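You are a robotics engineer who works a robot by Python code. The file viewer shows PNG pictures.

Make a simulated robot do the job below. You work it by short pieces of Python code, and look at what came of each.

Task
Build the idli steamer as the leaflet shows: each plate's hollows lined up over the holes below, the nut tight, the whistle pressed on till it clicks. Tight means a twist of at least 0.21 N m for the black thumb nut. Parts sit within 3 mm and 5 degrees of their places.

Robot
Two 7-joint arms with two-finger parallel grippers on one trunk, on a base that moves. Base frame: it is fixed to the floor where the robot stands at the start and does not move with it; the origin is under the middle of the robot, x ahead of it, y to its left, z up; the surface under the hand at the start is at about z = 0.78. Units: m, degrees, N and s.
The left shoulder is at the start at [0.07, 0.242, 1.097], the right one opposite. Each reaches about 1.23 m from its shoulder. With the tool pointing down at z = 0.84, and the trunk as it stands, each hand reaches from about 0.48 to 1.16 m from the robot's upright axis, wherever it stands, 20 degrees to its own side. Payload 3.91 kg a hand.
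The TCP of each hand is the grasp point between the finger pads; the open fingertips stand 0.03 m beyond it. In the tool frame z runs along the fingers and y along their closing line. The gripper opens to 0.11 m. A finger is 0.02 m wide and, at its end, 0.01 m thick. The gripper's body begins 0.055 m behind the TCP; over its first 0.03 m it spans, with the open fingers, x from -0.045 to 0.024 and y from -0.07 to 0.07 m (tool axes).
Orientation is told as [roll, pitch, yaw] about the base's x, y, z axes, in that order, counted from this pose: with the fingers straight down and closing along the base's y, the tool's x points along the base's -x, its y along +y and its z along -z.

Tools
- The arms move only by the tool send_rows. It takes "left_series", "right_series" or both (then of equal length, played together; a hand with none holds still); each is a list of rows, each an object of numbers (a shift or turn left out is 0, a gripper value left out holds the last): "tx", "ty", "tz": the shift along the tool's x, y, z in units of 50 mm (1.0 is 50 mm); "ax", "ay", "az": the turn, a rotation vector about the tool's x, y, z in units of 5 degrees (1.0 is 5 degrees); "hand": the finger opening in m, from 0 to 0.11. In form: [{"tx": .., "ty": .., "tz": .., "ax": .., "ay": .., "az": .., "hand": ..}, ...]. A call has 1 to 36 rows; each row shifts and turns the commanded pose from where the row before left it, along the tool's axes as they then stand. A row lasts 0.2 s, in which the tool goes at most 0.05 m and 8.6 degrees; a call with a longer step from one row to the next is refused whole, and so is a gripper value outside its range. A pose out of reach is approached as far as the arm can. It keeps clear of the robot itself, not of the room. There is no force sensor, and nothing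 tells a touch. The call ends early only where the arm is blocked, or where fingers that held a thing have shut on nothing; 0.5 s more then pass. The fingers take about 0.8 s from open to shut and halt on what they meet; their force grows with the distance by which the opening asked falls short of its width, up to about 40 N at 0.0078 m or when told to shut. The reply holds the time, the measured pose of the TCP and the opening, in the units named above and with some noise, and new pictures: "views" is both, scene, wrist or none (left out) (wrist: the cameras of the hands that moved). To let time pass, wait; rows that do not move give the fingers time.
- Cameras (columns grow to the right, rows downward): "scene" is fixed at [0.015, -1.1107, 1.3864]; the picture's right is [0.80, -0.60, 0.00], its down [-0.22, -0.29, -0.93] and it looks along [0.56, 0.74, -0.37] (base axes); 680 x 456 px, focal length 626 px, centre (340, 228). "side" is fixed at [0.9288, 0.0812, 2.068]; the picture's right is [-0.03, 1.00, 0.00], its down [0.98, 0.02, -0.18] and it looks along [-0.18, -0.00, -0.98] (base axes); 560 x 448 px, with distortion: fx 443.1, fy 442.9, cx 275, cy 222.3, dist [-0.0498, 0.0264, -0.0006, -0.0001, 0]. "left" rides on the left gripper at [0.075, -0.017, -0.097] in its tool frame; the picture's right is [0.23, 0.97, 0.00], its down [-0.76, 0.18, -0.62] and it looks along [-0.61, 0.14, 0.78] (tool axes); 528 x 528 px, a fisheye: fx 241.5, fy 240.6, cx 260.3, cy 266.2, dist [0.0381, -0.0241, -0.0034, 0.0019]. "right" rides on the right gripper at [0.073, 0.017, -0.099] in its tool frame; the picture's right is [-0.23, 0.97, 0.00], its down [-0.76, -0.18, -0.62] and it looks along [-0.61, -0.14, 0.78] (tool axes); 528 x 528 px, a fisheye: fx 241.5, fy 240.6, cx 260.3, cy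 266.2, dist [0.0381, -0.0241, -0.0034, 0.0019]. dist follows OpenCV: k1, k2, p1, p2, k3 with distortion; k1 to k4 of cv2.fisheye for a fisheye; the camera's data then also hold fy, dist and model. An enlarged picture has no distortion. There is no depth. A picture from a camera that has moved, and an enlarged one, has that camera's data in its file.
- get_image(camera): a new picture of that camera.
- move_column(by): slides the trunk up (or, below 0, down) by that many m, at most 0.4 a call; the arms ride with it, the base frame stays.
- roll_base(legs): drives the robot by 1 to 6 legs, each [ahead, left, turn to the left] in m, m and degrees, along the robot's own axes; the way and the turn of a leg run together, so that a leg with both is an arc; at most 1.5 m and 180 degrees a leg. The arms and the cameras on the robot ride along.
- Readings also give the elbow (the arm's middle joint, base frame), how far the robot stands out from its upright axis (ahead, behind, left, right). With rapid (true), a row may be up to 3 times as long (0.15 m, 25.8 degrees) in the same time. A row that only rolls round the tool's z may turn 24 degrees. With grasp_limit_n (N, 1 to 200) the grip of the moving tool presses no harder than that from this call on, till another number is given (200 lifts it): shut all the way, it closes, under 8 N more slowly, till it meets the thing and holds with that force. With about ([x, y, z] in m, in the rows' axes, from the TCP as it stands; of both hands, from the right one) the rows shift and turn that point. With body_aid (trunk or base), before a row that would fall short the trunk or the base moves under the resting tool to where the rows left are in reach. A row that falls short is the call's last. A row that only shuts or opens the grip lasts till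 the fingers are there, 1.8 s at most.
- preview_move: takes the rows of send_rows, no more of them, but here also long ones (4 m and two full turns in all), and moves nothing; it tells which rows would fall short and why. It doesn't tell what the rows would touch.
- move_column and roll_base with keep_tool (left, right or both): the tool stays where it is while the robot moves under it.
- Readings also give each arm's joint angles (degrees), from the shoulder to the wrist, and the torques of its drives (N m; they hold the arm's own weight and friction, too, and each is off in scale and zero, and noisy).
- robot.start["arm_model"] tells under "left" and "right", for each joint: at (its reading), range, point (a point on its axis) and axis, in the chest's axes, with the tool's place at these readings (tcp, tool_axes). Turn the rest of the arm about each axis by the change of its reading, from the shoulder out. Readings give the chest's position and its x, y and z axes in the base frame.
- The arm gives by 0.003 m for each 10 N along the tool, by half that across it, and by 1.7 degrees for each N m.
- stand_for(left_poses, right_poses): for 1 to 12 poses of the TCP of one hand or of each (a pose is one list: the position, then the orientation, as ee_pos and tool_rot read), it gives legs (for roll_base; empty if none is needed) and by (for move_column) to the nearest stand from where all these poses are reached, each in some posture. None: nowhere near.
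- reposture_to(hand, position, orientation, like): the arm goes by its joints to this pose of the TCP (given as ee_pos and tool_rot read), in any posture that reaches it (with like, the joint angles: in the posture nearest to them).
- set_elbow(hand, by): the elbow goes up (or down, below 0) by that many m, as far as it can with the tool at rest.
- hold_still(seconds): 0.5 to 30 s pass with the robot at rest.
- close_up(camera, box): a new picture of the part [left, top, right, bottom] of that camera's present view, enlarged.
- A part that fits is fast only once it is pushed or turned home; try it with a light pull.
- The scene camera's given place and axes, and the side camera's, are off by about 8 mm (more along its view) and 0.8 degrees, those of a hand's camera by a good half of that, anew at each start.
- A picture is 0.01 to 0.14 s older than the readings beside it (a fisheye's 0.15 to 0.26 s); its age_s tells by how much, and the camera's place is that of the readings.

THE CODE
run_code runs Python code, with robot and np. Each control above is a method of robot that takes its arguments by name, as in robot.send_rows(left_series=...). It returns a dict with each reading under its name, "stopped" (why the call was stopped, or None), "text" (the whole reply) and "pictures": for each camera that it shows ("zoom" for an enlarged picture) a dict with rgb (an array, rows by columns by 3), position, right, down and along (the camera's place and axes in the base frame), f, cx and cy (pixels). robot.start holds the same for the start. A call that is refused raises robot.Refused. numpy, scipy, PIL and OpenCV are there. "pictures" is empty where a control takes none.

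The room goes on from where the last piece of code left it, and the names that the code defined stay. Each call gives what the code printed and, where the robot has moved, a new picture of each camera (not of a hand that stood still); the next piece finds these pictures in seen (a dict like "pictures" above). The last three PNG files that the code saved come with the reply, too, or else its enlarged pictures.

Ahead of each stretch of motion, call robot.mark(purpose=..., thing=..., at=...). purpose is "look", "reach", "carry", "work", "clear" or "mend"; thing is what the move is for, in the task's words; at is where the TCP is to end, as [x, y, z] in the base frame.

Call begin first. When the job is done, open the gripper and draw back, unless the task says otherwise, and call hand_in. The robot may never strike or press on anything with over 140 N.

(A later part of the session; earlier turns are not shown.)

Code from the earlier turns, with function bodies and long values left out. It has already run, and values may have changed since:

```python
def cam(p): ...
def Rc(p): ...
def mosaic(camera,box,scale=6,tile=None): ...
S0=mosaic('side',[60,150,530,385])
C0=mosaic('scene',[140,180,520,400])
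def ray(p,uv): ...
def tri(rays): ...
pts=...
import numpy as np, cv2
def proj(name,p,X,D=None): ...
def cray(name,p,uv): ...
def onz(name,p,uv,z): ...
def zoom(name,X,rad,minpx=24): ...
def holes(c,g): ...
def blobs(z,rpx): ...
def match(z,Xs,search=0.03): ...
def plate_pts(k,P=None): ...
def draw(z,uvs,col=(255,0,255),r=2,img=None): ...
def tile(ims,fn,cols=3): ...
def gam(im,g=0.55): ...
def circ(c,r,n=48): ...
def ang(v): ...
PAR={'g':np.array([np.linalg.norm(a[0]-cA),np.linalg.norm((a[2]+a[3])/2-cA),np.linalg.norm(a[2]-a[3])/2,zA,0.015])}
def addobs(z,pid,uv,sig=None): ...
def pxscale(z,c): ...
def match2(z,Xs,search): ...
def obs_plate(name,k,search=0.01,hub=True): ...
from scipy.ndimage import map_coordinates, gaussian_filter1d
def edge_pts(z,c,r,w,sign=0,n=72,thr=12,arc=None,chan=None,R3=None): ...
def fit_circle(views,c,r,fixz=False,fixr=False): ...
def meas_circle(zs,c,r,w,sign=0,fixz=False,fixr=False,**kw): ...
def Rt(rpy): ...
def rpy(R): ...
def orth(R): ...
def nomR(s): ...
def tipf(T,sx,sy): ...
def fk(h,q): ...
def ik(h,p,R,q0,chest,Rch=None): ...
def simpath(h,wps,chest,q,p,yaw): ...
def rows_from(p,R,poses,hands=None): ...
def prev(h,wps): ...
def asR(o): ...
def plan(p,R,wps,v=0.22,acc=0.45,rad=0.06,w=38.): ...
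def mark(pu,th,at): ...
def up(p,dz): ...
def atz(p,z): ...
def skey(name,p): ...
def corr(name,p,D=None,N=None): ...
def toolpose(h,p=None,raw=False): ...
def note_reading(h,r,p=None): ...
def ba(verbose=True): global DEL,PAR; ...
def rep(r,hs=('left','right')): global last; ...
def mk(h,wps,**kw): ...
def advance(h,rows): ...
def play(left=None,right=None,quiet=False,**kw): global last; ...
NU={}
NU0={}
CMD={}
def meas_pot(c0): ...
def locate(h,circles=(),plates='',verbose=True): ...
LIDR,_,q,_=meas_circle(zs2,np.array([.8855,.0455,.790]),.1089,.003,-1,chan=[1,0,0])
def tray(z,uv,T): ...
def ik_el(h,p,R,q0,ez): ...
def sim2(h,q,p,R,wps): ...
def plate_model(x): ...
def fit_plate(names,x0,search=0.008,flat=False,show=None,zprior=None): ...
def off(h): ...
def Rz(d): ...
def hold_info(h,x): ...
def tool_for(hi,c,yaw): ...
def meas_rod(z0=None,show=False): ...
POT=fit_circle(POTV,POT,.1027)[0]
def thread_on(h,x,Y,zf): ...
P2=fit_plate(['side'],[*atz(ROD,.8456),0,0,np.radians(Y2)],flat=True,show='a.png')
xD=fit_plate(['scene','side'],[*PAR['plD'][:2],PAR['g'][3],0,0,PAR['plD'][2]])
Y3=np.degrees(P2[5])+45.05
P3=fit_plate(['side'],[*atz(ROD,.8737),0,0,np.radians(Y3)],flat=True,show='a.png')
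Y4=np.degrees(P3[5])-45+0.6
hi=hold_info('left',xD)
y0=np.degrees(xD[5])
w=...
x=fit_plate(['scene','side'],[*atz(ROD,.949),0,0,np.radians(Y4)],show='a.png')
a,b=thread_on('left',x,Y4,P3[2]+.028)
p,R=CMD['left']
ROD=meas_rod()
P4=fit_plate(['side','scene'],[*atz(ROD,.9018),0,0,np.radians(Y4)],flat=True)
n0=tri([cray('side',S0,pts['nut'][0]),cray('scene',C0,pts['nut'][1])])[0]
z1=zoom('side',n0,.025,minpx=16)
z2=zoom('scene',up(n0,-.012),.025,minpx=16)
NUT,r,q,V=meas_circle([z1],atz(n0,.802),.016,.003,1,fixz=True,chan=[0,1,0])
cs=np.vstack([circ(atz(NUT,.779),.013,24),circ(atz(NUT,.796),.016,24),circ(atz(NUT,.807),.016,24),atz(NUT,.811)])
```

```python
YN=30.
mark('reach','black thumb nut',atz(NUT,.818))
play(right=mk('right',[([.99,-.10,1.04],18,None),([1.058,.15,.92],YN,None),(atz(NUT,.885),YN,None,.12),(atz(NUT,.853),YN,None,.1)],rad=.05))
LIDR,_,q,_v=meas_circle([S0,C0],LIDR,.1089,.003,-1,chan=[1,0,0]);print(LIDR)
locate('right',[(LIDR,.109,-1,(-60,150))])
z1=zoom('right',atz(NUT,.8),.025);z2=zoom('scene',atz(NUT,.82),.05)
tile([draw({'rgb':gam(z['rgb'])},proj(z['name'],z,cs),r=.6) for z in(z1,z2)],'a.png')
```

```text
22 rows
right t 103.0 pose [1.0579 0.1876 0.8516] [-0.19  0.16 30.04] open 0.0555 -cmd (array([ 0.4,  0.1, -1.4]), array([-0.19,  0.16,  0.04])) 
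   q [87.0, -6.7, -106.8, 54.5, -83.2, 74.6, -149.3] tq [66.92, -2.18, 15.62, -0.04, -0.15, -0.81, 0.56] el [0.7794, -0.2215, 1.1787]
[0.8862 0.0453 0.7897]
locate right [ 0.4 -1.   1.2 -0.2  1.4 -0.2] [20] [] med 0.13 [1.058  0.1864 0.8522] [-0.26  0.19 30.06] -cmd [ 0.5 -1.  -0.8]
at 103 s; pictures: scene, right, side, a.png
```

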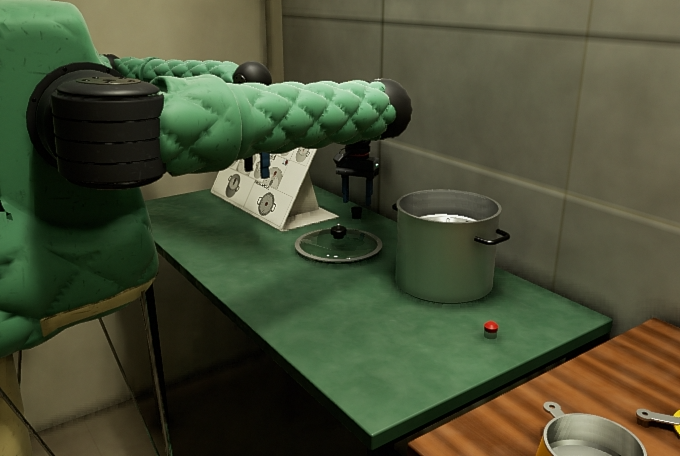

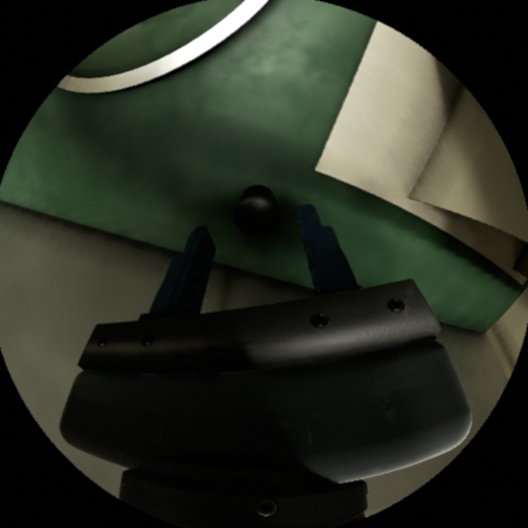

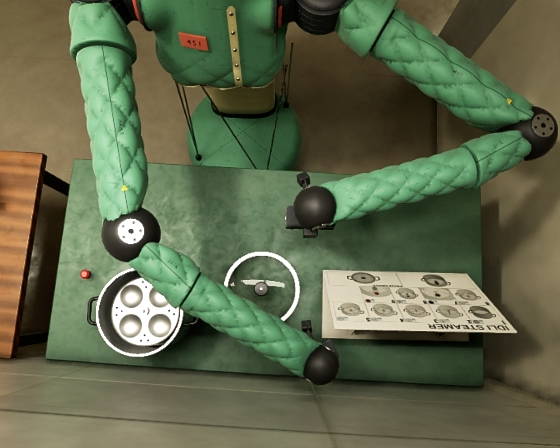

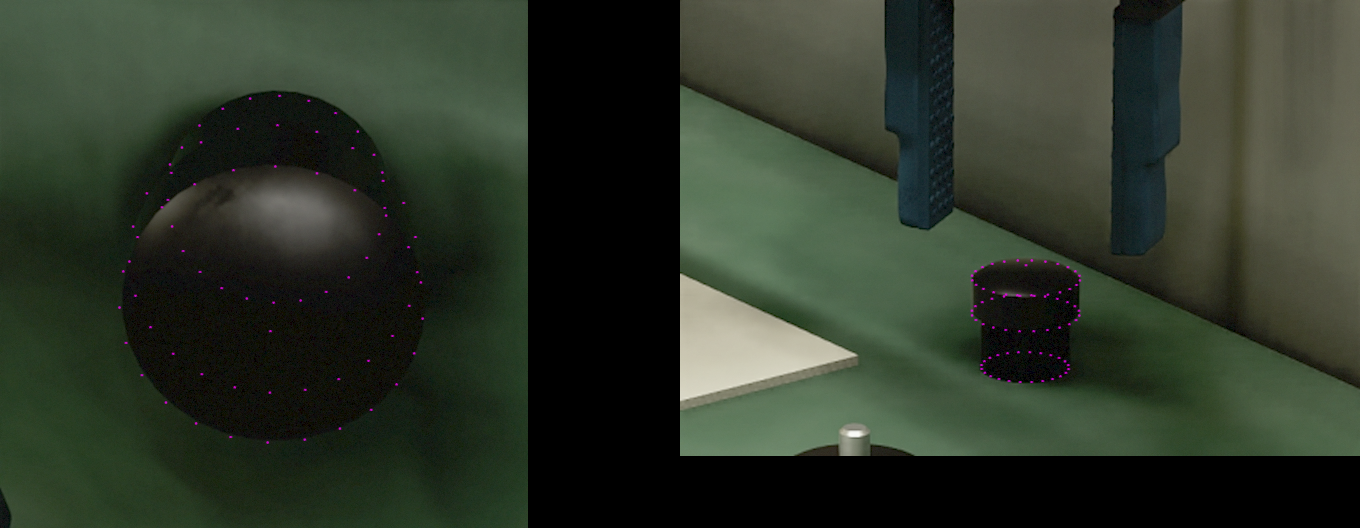

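```python
gN=atz(NUT,.8188)+[-.0009,.0011,0]
play(right=mk('right',[(gN,YN,None)],v=.07)+[{'hand':0.0}],grasp_limit_n=40)
assert .028<last['right_opening']<.033
zg1=zoom('right',atz(NUT,.8),.025);zg2=zoom('scene',atz(NUT,.8),.03,minpx=16);TG=toolpose('right')
mark('carry','black thumb nut',atz(ROD,.967))
YS=45.
play(right=mk('right',[(atz(gN,.875),YN,None,.15),([1.04,.05,1.03],YN+4,None),(atz(ROD,1.04),YS,None),(atz(ROD,.974),YS,None,.08)],v=.21,acc=.38,rad=.05))
PAR['plE']=np.array([P4[0],P4[1],P4[5],.9018])
locate('right',[(POT,.1089,-1,(150,300))],'E')
n=atz(ROD,.9342)
def nutc(n): return np.vstack([circ(n,.013,24),circ(up(n,.017),.016,24),circ(up(n,.028),.016,24),up(n,.032)])
z1=zoom('right',up(n,.02),.025);z2=zoom('scene',up(n,.012),.025,minpx=16);z3=zoom('side',up(n,.015),.025,minpx=16)
tile([draw({'rgb':gam(z['rgb'])},proj(z['name'],z,cs),r=.6) for z in(zg1,zg2)],'a.png')
tile([draw({'rgb':gam(z['rgb'])},proj(z['name'],z,nutc(n)),r=.6) for z in(z1,z2,z3)],'b.png')
```

```text
5 rows
right t 105.4 pose [1.0569 0.1895 0.8165] [-0.12  0.1  30.07] open 0.0304 -cmd (array([ 0.2,  1. , -2.3]), array([-0.12,  0.1 ,  0.07])) 
   q [84.7, -7.5, -107.6, 52.6, -84.3, 73.0, -150.1] tq [68.67, -2.09, 16.06, 0.12, -0.06, -0.8, 0.68] el [0.7758, -0.2106, 1.1548]
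21 rows
right t 109.8 pose [ 0.9518 -0.2525  0.973 ] [-0.07  0.11 44.65] open 0.0304 -cmd (array([-0.3,  0.1, -1. ]), array([-0.07,  0.11, -0.35])) 
   q [100.4, 42.3, -108.6, 104.1, -85.6, 76.9, -164.7] tq [58.59, -2.05, 21.16, 0.81, -0.1, -0.73, 0.66] el [0.6648, -0.6552, 1.2811]
locate right [-0.3 -0.5  5.4  0.8 -1.5  0.5] [33] [9] med 0.81 [ 0.9511 -0.2527  0.978 ] [-0.06  0.03 44.63] -cmd [-0.9 -0.1  4. ]
at 110 s; pictures: scene, right, side, a.png
```

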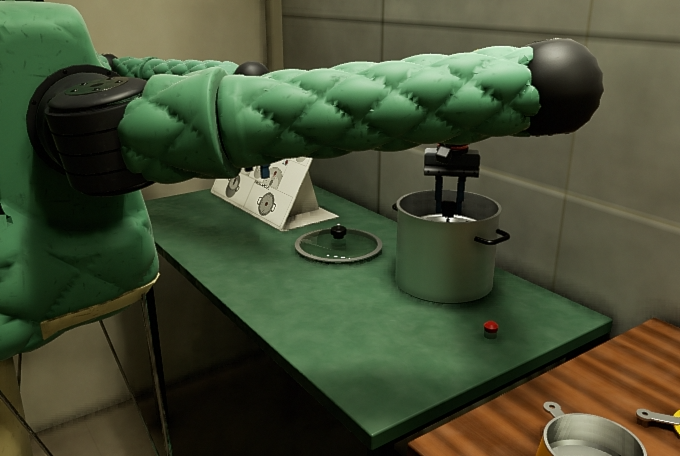

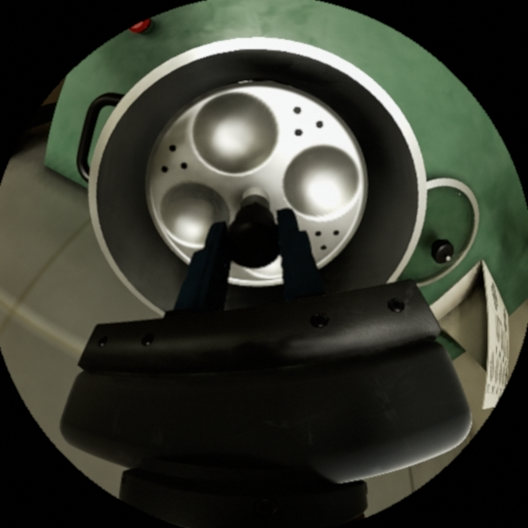

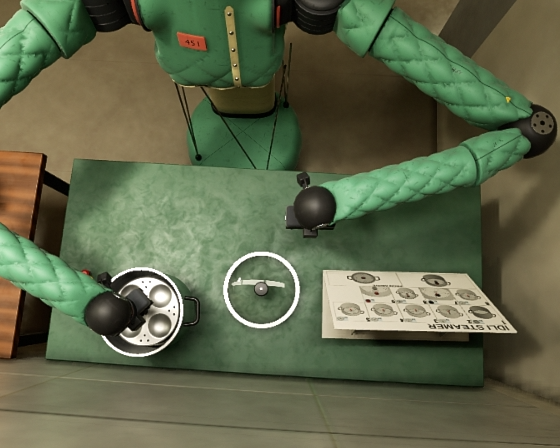

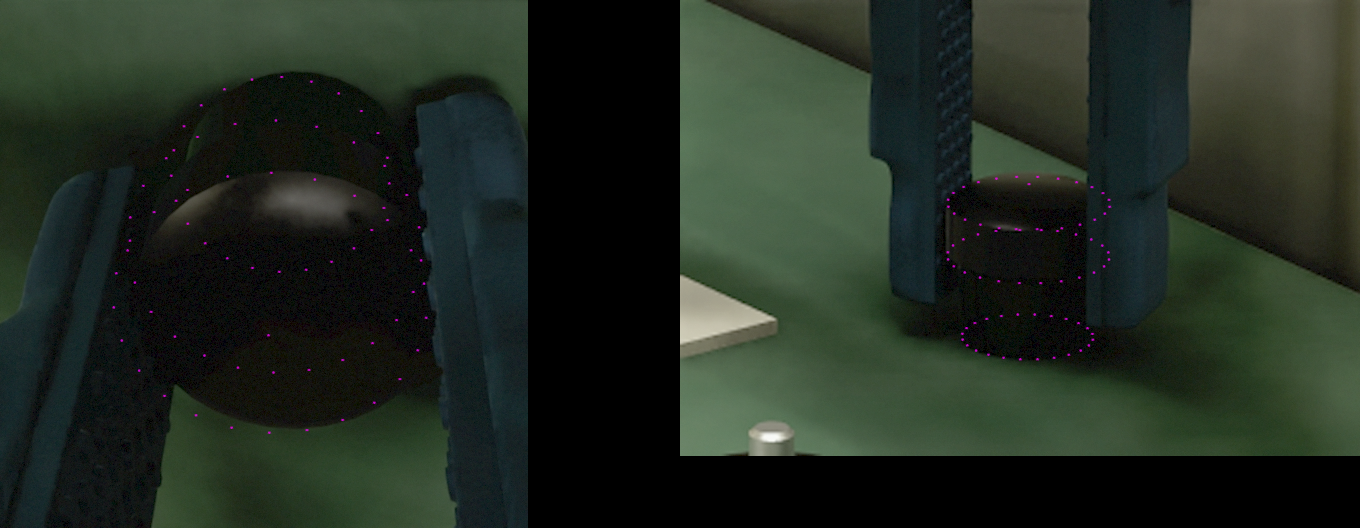

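```python
key=skey('right',z1);NU[key]=NU0[key].copy()
locate('right',plates='E')
xe=fit_plate(['right'],[*P4[:2],.9018,0,0,P4[5]]);xe=fit_plate(['side'],[*P4[:2],.9018,0,0,P4[5]],flat=True)
meas_pot(POT)
tile([draw({'rgb':gam(z['rgb'])},proj(z['name'],z,nutc(n)),r=.6) for z in(z1,z2,z3)],'a.png')
```

```text
locate right [-0.1 -0.4  6.  -0.2 -0.3  0.4] [] [9] med 0.16 [ 0.9512 -0.2527  0.9784] [-0.06  0.12 44.62] -cmd [-0.8 -0.1  4.4]
plate [('right', 9)] [ 0.9519 -0.2526  0.9017] +- [0.02 0.03 0.05] tilt [-0.06 -0.16] yaw 2.05 rms 0.28
plate [('side', 9)] [ 0.9518 -0.2527  0.9013] +- [0.02 0.08 0.31] tilt [-0. -0.] yaw 2.05 rms 0.32
pot [ 0.9517 -0.2512  0.9587] 0.1089 (89, 96, 0.067) [ 0.9517 -0.2513  0.9587] 0.1026 (111, 118, 0.083)
at 110 s; pictures: none, as the robot has not moved
```

View /workdir/runs/start0/a.png

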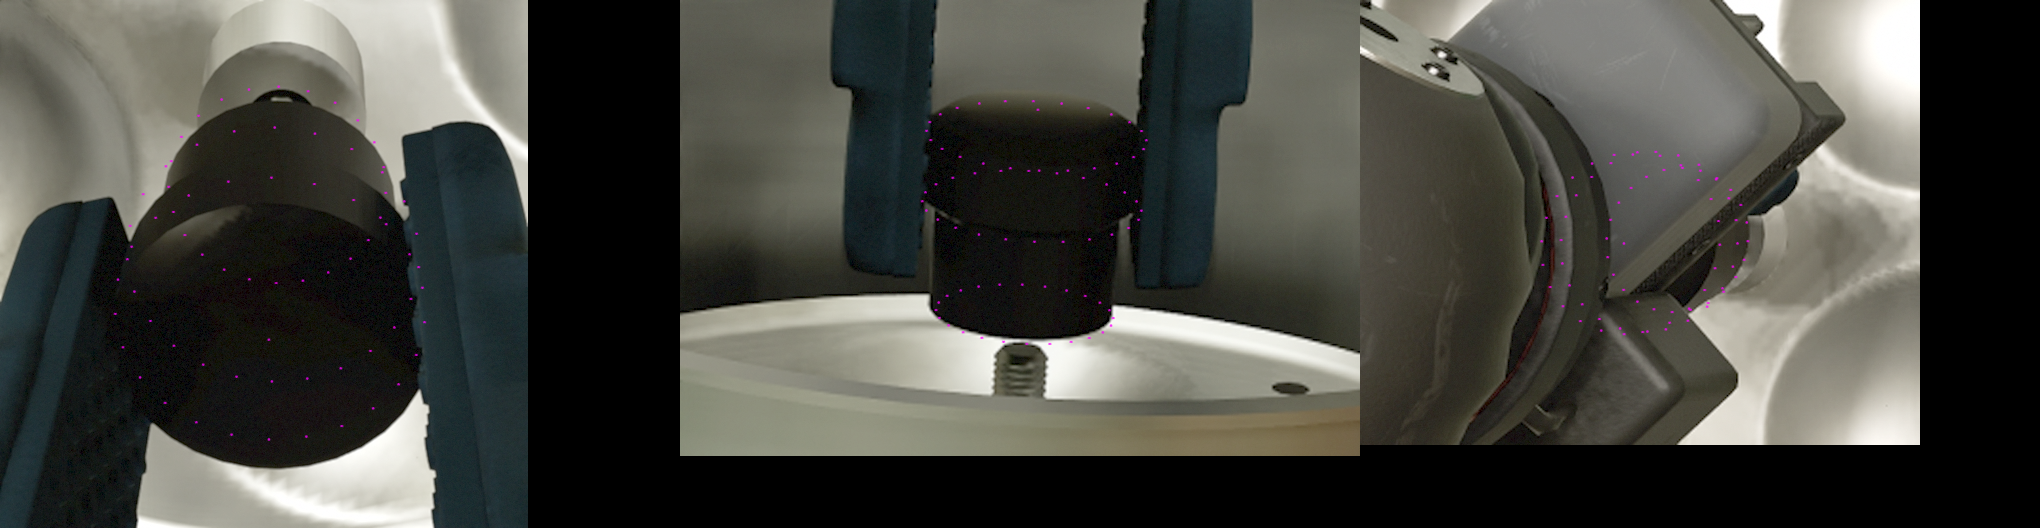

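```python
rep(robot.hold_still(seconds=0.5),['right'])
locate('right',plates='E')
def meas_nut(n,yaw,show='a.png',scene=True):
    z1=zoom('right',up(n,.018),.027);z2=zoom('scene',up(n,.012),.025,minpx=16)
    for z in(z1,z2): z['rgb']=gam(z['rgb'])
    a=yaw+180-13
    U1=edge_pts(z1,n,.013,.002,1,arc=(a-55,a+55),n=24,thr=6);U2=edge_pts(z2,n,.013,.003,1,arc=(222-75,222+75),n=30,thr=6)
    U3=edge_pts(z1,up(n,.028),.016,.002,1,arc=(a+180-45,a+180+45),n=20,thr=6)
    c,r,q=fit_circle([(z1,U1),(z2,U2)],n,.013);print('nut base',c,round(r,4),q,'from rod',((c-ROD)*1000).round(2))
    print('head far edge',fit_circle([(z1,U3)],up(c,.028),.016,True,True))
    Tp,TR=toolpose('right');print('in hand',(TR.T@(c-Tp)*1000).round(2))
    tile([draw(z,proj(z['name'],z,nutc(c)),r=.6) for z in(z1,z2)],show);return c
nb=meas_nut(up(n,.0005),YS)
```

```text
right t 110.3 pose [ 0.9522 -0.2526  0.9729] [-0.08  0.1  44.65] open 0.0304 -cmd (array([ 0.1,  0. , -1.1]), array([-0.08,  0.1 , -0.35])) 
   q [100.4, 42.3, -108.5, 104.0, -85.6, 76.9, -164.7] tq [56.27, -3.48, 20.21, -0.16, -0.04, -0.63, 0.59] el [0.6648, -0.6552, 1.2811]
locate right [-0.8 -0.4  1.5 -0.2  0.2  0.4] [] [9] med 0.11 [ 0.9509 -0.2529  0.9738] [-0.05  0.11 44.62] -cmd [-1.2 -0.3 -0.2]
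nut base [ 0.9513 -0.2529  0.9355] 0.0134 (52, 54, 0.11) from rod [-0.83 -0.32  6.88]
head far edge (array([ 0.951 , -0.2529,  0.9635]), np.float64(0.015999999970564723), (20, 20, 0.017))
in hand [-0.3  -0.25 38.36]
at 110 s; pictures: scene, side, a.png
```

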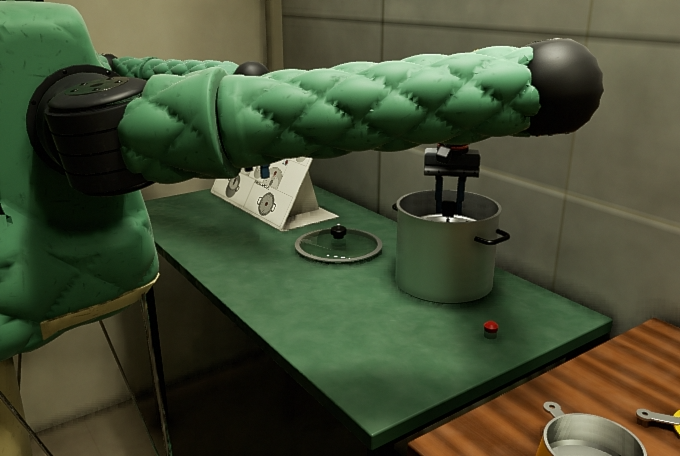

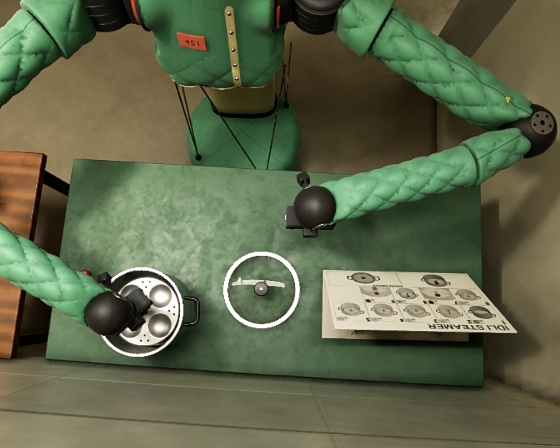

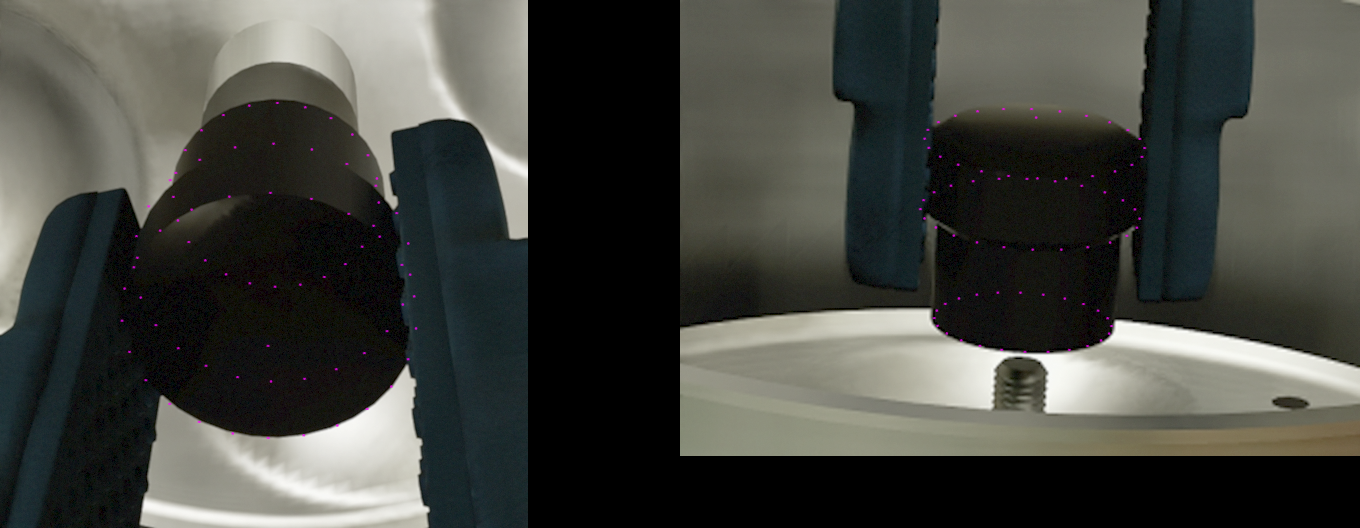

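```python
NZ=0.0385
def nutstate():
    locate('right',plates='E');Tp,TR=toolpose('right')
    print('   nut base over hub mm',round((Tp[2]-NZ-.9166)*1000,2),'xy',((Tp+TR@[-.0003,-.00025,NZ]-ROD)[:2]*1000).round(2))
p=CMD['right'][0]+[.0008,.0003,0]
play(right=mk('right',[(up(p,-.004),YS,None),(up(p,-.0095),YS,None)],v=.014)+[{'tx':0.}])
nutstate()
z2=zoom('scene',up(ROD,.012),.025,minpx=16);z1=zoom('right',up(ROD,.015),.027);tile([gam(z1['rgb']),gam(z2['rgb'])],'a.png')
```

```text
5 rows
right t 111.4 pose [ 0.952  -0.2525  0.9637] [-0.08  0.07 44.69] open 0.0304 -cmd (array([-0.9, -0.2, -0.8]), array([-0.08,  0.07, -0.31])) 
   q [99.8, 42.3, -108.7, 103.9, -86.2, 76.4, -164.7] tq [57.31, -3.72, 20.72, -0.11, 0.08, -0.76, 0.57] el [0.6667, -0.6531, 1.2753]
locate right [ 0.6 -0.3  3.  -0.2  0.5 -0.6] [] [9] med 0.19 [ 0.9512 -0.2524  0.9658] [-0.05  0.08 44.65] -cmd [-1.7 -0.1  1.3]
   nut base over hub mm 10.68 xy [-0.49  0.17]
at 111 s; pictures: scene, right, side, a.png
```

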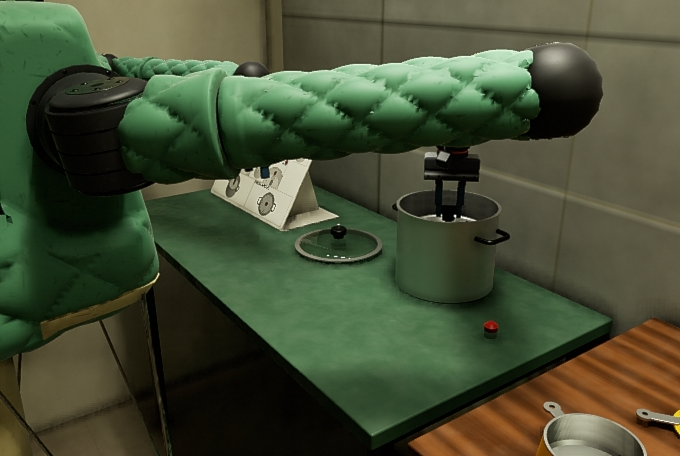

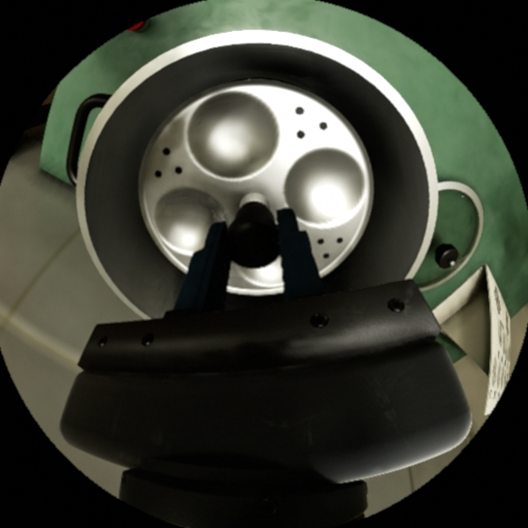

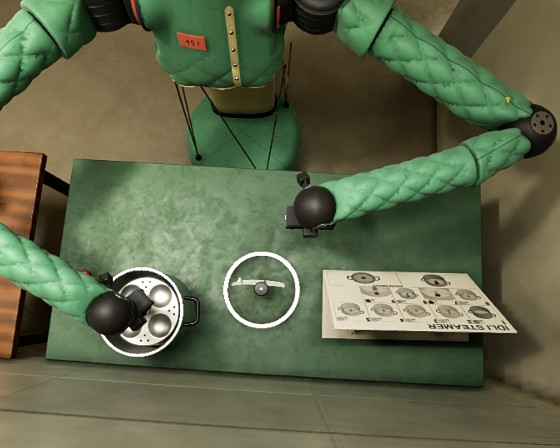

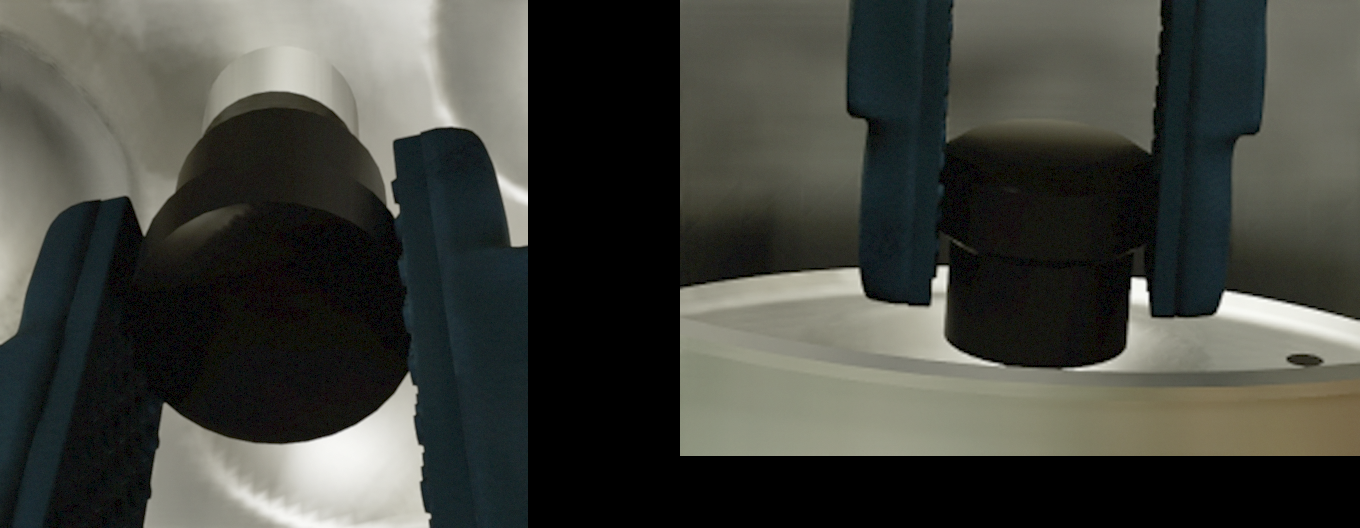

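```python
p=CMD['right'][0]+[.0003,0,0]
play(right=mk('right',[(up(p,-.004),YS,None)],v=.012),quiet=True)
rep(robot.hold_still(seconds=0.5),['right'])
nutstate()
def nutpic():
    Tp,TR=toolpose('right');z2=zoom('scene',up(ROD,.012),.025,minpx=16);z1=robot.close_up(camera='right',box=[205,180,305,280])['pictures']['zoom'];tile([gam(z1['rgb']),gam(z2['rgb'])],'a.png');return z1,z2
_=nutpic()
```

```text
right t 112.6 pose [ 0.9512 -0.2514  0.9592] [-0.23  0.09 44.63] open 0.0304 -cmd (array([-1.9,  0.9, -1.3]), array([-0.23,  0.09, -0.37])) 
   q [99.5, 42.1, -108.8, 103.8, -86.6, 76.2, -164.5] tq [56.71, -3.19, 20.03, 0.15, 0.07, -0.7, 0.7] el [0.667, -0.6518, 1.2749]
locate right [ 0.8 -2.2  1.4 -0.2  0.1  0.6] [] [9] med 0.08 [ 0.9518 -0.2526  0.9598] [-0.27  0.08 44.6 ] -cmd [-1.4 -0.3 -0.7]
   nut base over hub mm 4.71 xy [ 0.17 -0.18]
at 113 s; pictures: scene, right, side, a.png
```

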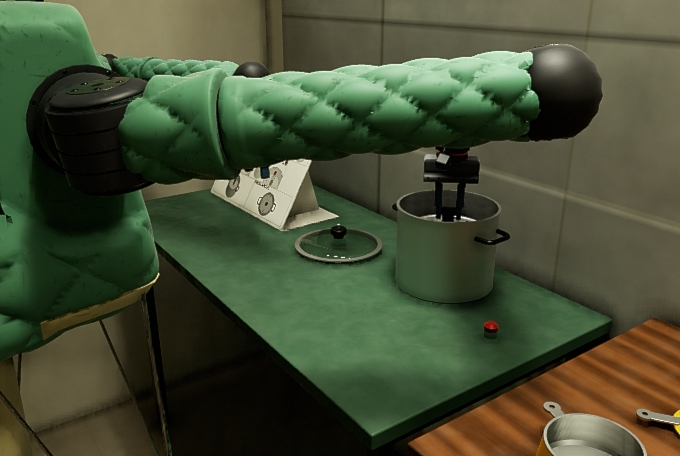

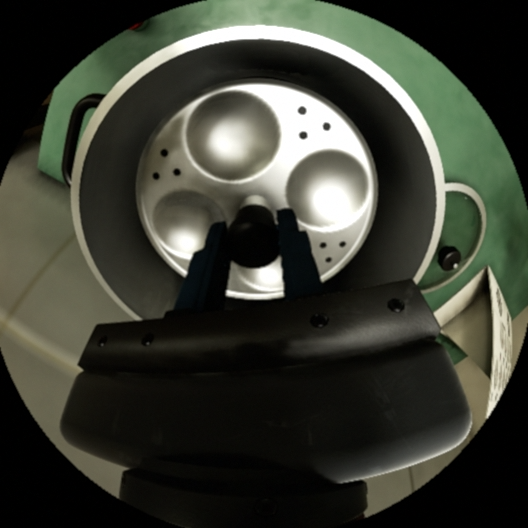

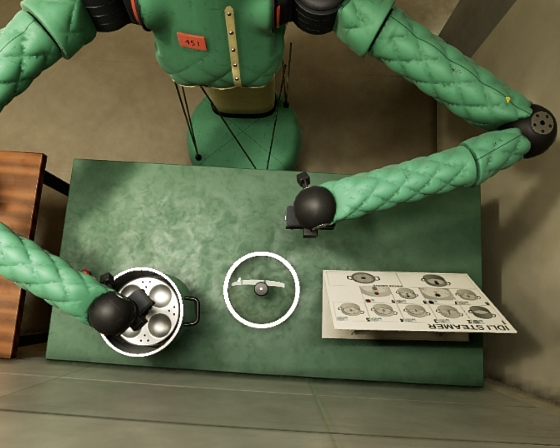

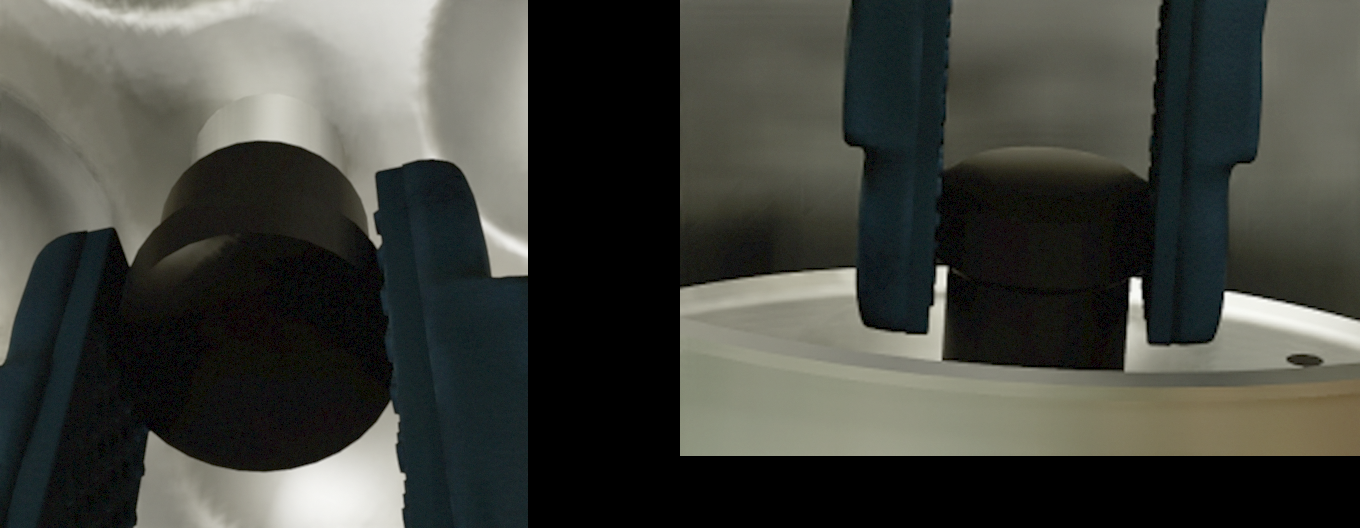

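```python
p=CMD['right'][0]
play(right=mk('right',[(up(p,-.003),YS,None)],v=.01),quiet=True)
rep(robot.hold_still(seconds=0.5),['right'])
nutstate();ZN0=nutpic()
```

```text
right t 113.5 pose [ 0.9512 -0.2515  0.9591] [-0.24  0.09 44.63] open 0.0304 -cmd (array([-1.9,  0.8,  1.6]), array([-0.24,  0.09, -0.37])) 
   q [99.4, 42.1, -108.8, 103.8, -86.6, 76.2, -164.5] tq [53.13, -4.86, 18.17, 0.82, 0.27, -0.98, 0.59] el [0.667, -0.6518, 1.2749]
locate right [ 0.8 -2.1  1.4 -0.1  0.2  0.6] [] [9] med 0.07 [ 0.9518 -0.2526  0.9598] [-0.28  0.08 44.6 ] -cmd [-1.4 -0.3  2.3]
   nut base over hub mm 4.69 xy [ 0.17 -0.17]
at 114 s; pictures: scene, side, a.png
```

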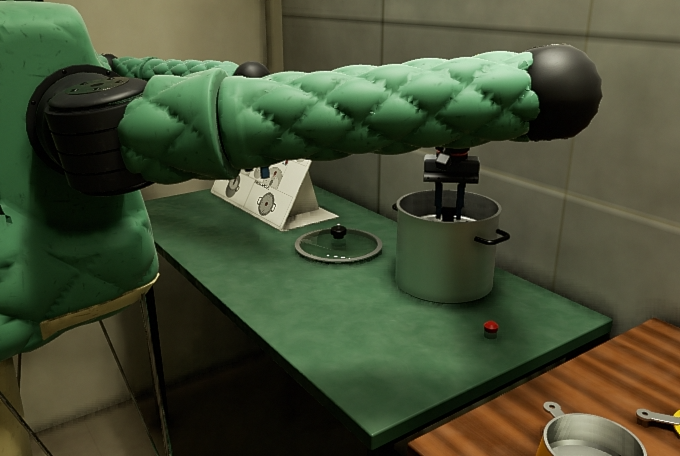

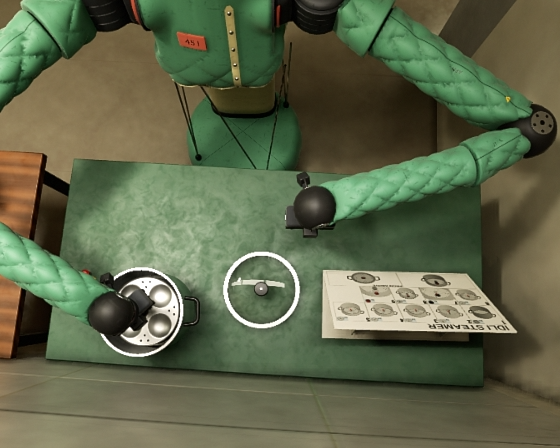

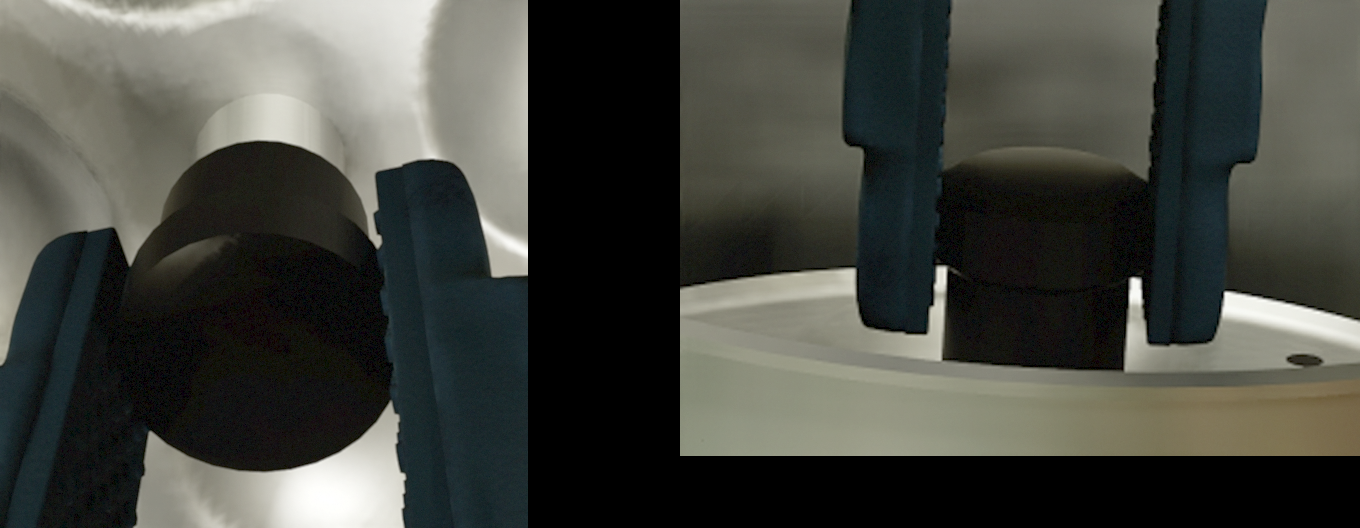

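```python
def roll(deg,rate=20.):
    n=max(1,int(np.ceil(abs(deg)/rate)));w=np.ones(n+1) if n>2 else np.ones(n)
    if n>2: w[0]=w[-1]=.5
    return [{'az':float(deg*x/w.sum()/5)} for x in w]
TURN=0
def status(n=1):
    t=[]
    for i in range(n):
        r=robot.hold_still(seconds=0.5);t.append(r['right_joint torques'][6])
    rep(r,['right']);print('   j7 torque',t,round(np.mean(t),3),'turned',TURN)
    xe=fit_plate(['side'],[*PAR['plE'][:2],.9016,0,0,PAR['plE'][2]],flat=True,zprior=1e-4)
    if xe is not None: PAR['plE'][:3]=[xe[0],xe[1],xe[5]]
    nutstate()
mark('work','black thumb nut',atz(ROD,.955))
play(right=roll(120,15),quiet=True);TURN+=120;print(last['right_joint torques'][6])
status();_=nutpic()
```

```text
0.53
right t 116.2 pose [ 0.9516 -0.2521  0.9592] [ -0.22   0.06 -75.35] open 0.0304 -cmd (array([-1.6,  0.2,  1.7]), array([-0.22,  0.06, -0.35])) 
   q [100.9, 41.7, -110.9, 103.6, -85.3, 74.7, -45.0] tq [51.93, -4.58, 17.07, 0.56, 0.27, -0.96, 0.61] el [0.6674, -0.6541, 1.283]
   j7 torque [0.61] 0.61 turned 120
plate [('side', 9)] [ 0.9517 -0.2525  0.9016] +- [0.02 0.03 0.1 ] tilt [0. 0.] yaw 1.98 rms 0.36
locate right [ 0.3 -0.5  0.6  0.5 -0.4 -0.7] [] [11] med 0.13 [ 0.952  -0.2521  0.9594] [ -0.21   0.04 -75.34] -cmd [-1.1  0.2  1.9]
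   nut base over hub mm 4.32 xy [-0.35  0.15]
at 116 s; pictures: scene, right, side, a.png
```

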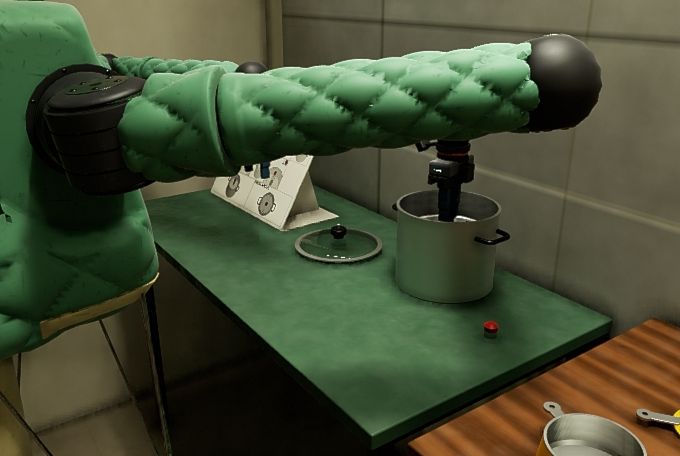

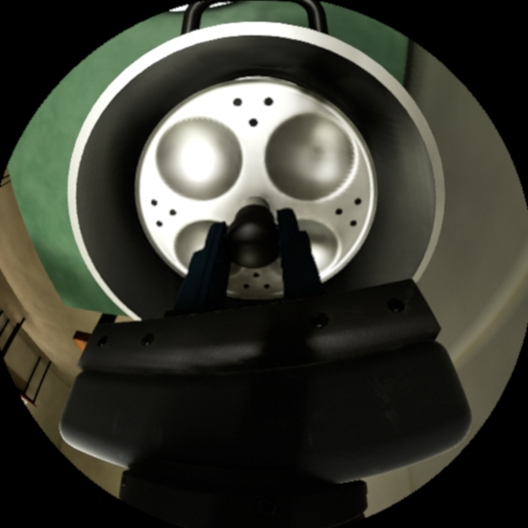

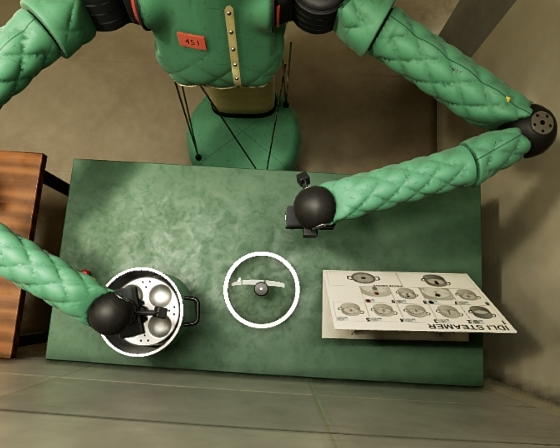

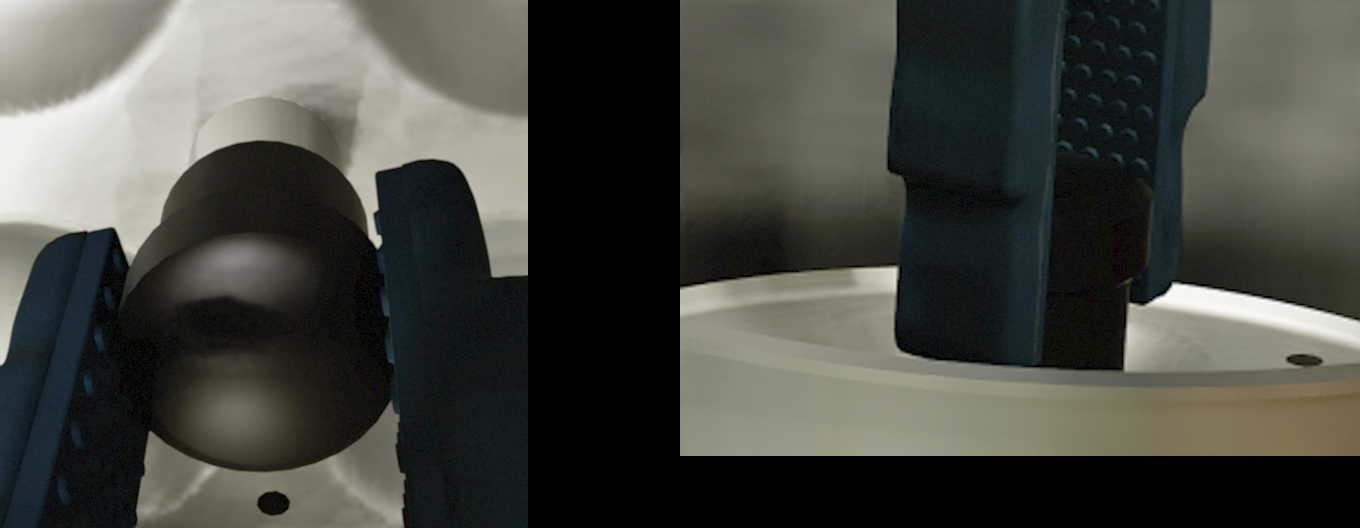

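```python
play(right=roll(210,21),quiet=True);TURN+=210;print(last['right_joint torques'][6])
status();ZN1=nutpic()
def nut_top(z):
    g=gam(z['rgb']).astype(float).mean(2);u=proj('scene',z,atz(ROD,.95))[0];c=int(u[0]);pr=g[:,c-8:c+9].mean(1)
    d=gaussian_filter1d(pr,1.5,order=1);a=int(u[1]-70);i=a+d[a:a+110].argmin();i=i+0.5*(d[i-1]-d[i+1])/(d[i-1]-2*d[i]+d[i+1])
    o,dd=cray('scene',z,(c,i));t=((ROD-o)[:2]@dd[:2])/(dd[:2]@dd[:2]);return (o+t*dd)[2]
print(nut_top(ZN0[1]),nut_top(ZN1[1]))
```

```text
0.58
right t 119.2 pose [ 0.9527 -0.252   0.9585] [-0.1  -0.14 75.19] open 0.0304 -cmd (array([-0.5,  0.4,  1. ]), array([-0.1 , -0.14,  0.19])) 
   q [106.0, 39.9, -118.3, 103.7, -82.3, 69.6, 164.3] tq [55.17, -5.12, 17.49, -1.2, -0.28, -0.84, 0.64] el [0.671, -0.6409, 1.32]
   j7 torque [0.64] 0.64 turned 330
plate [('side', 9)] [ 0.9519 -0.2525  0.9016] +- [0.02 0.03 0.1 ] tilt [0. 0.] yaw 1.97 rms 0.42
locate right [-0.3 -0.8  0.8 -1.   0.6 -1.1] [] [9] med 0.14 [ 0.952  -0.2528  0.9587] [-0.08 -0.12 75.11] -cmd [-1.1 -0.5  1.2]
   nut base over hub mm 3.56 xy [0.36 0.13]
0.9536770236531722 0.954110123114185
at 119 s; pictures: scene, right, side, a.png
```

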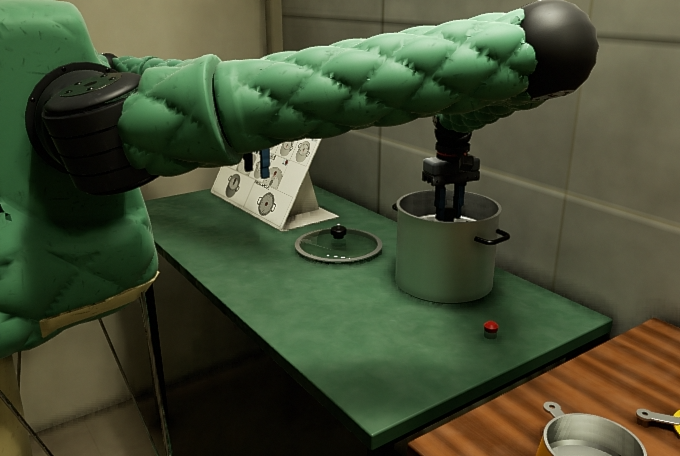

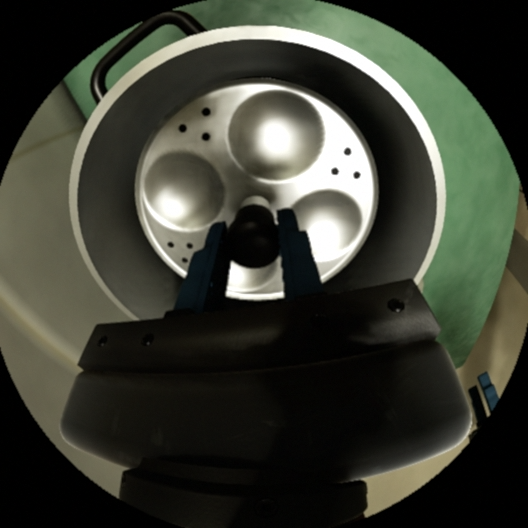

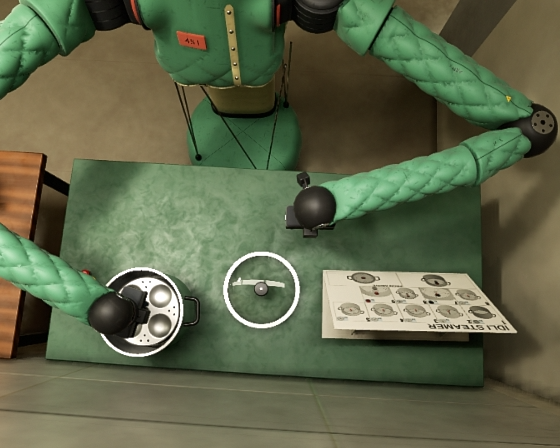

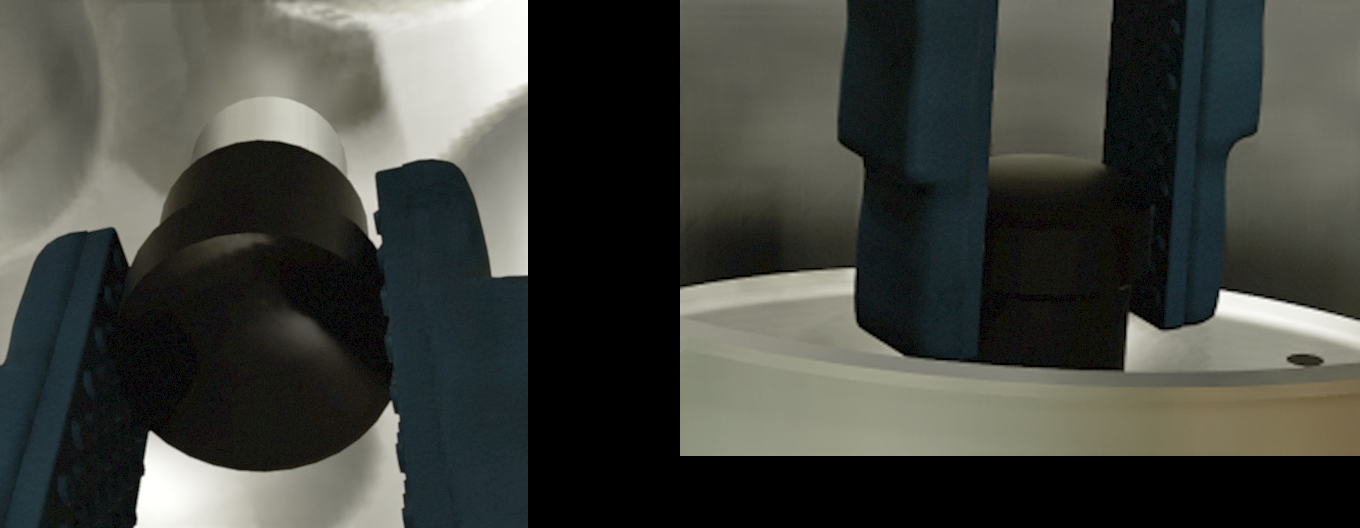

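```python
def regrip(back,force=25,push=.0013):
    global NZ
    z0=toolpose('right')[0][2]-NZ
    play(right=[{'hand':0.043}]+roll(-back,23.6)+[{'tx':0.},{'hand':0.0}]+[{'tz':push/.05}],quiet=True,grasp_limit_n=force)
    rep(robot.hold_still(seconds=0.5),['right']);locate('right',plates='E');NZ=toolpose('right')[0][2]-z0;print('NZ',NZ)
regrip(330)
for d in(165,165):
    play(right=roll(d,21),quiet=True);TURN+=d;t7=last['right_joint torques'][6];print(TURN,t7)
    if abs(t7-.62)>.2: break
status();_=nutpic()
```

```text
right t 124.7 pose [ 0.952  -0.2514  0.9567] [-0.04  0.05 45.08] open 0.0304 -cmd (array([-1.2,  1. ,  0.5]), array([-0.04,  0.05,  0.08])) 
   q [98.7, 42.2, -108.3, 103.7, -87.0, 76.2, -165.0] tq [54.15, -3.13, 19.6, -0.85, -0.29, -0.9, 0.62] el [0.6663, -0.6577, 1.2652]
locate right [ 0.4 -0.7  1.1 -1.8  2.4 -0.3] [] [9] med 0.11 [ 0.9516 -0.2529  0.9571] [-0.05  0.08 45.04] -cmd [-1.6 -0.5  0.9]
NZ 0.03696743838568628
495 0.64
660 0.74
right t 129.8 pose [ 0.9519 -0.2528  0.9556] [-0.14  0.02 74.94] open 0.0304 -cmd (array([-1.3, -0.5, -0.6]), array([-0.14,  0.02, -0.06])) 
   q [105.5, 40.1, -117.6, 103.8, -82.7, 70.2, 164.7] tq [56.41, -4.68, 19.29, -1.72, -0.29, -1.02, 0.6] el [0.6709, -0.6407, 1.3133]
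   j7 torque [0.6] 0.6 turned 660
plate [('side', 9)] [ 0.9516 -0.2523  0.9016] +- [0.02 0.03 0.1 ] tilt [-0.  0.] yaw 1.42 rms 0.37
locate right [-0.7 -0.3  1.2 -1.7 -0.4 -1.2] [] [9] med 0.13 [ 0.9516 -0.253   0.956 ] [-0.13  0.02 74.91] -cmd [-1.6 -0.7 -0.2]
   nut base over hub mm 2.45 xy [-0.06 -0.19]
at 130 s; pictures: scene, side, a.png
```

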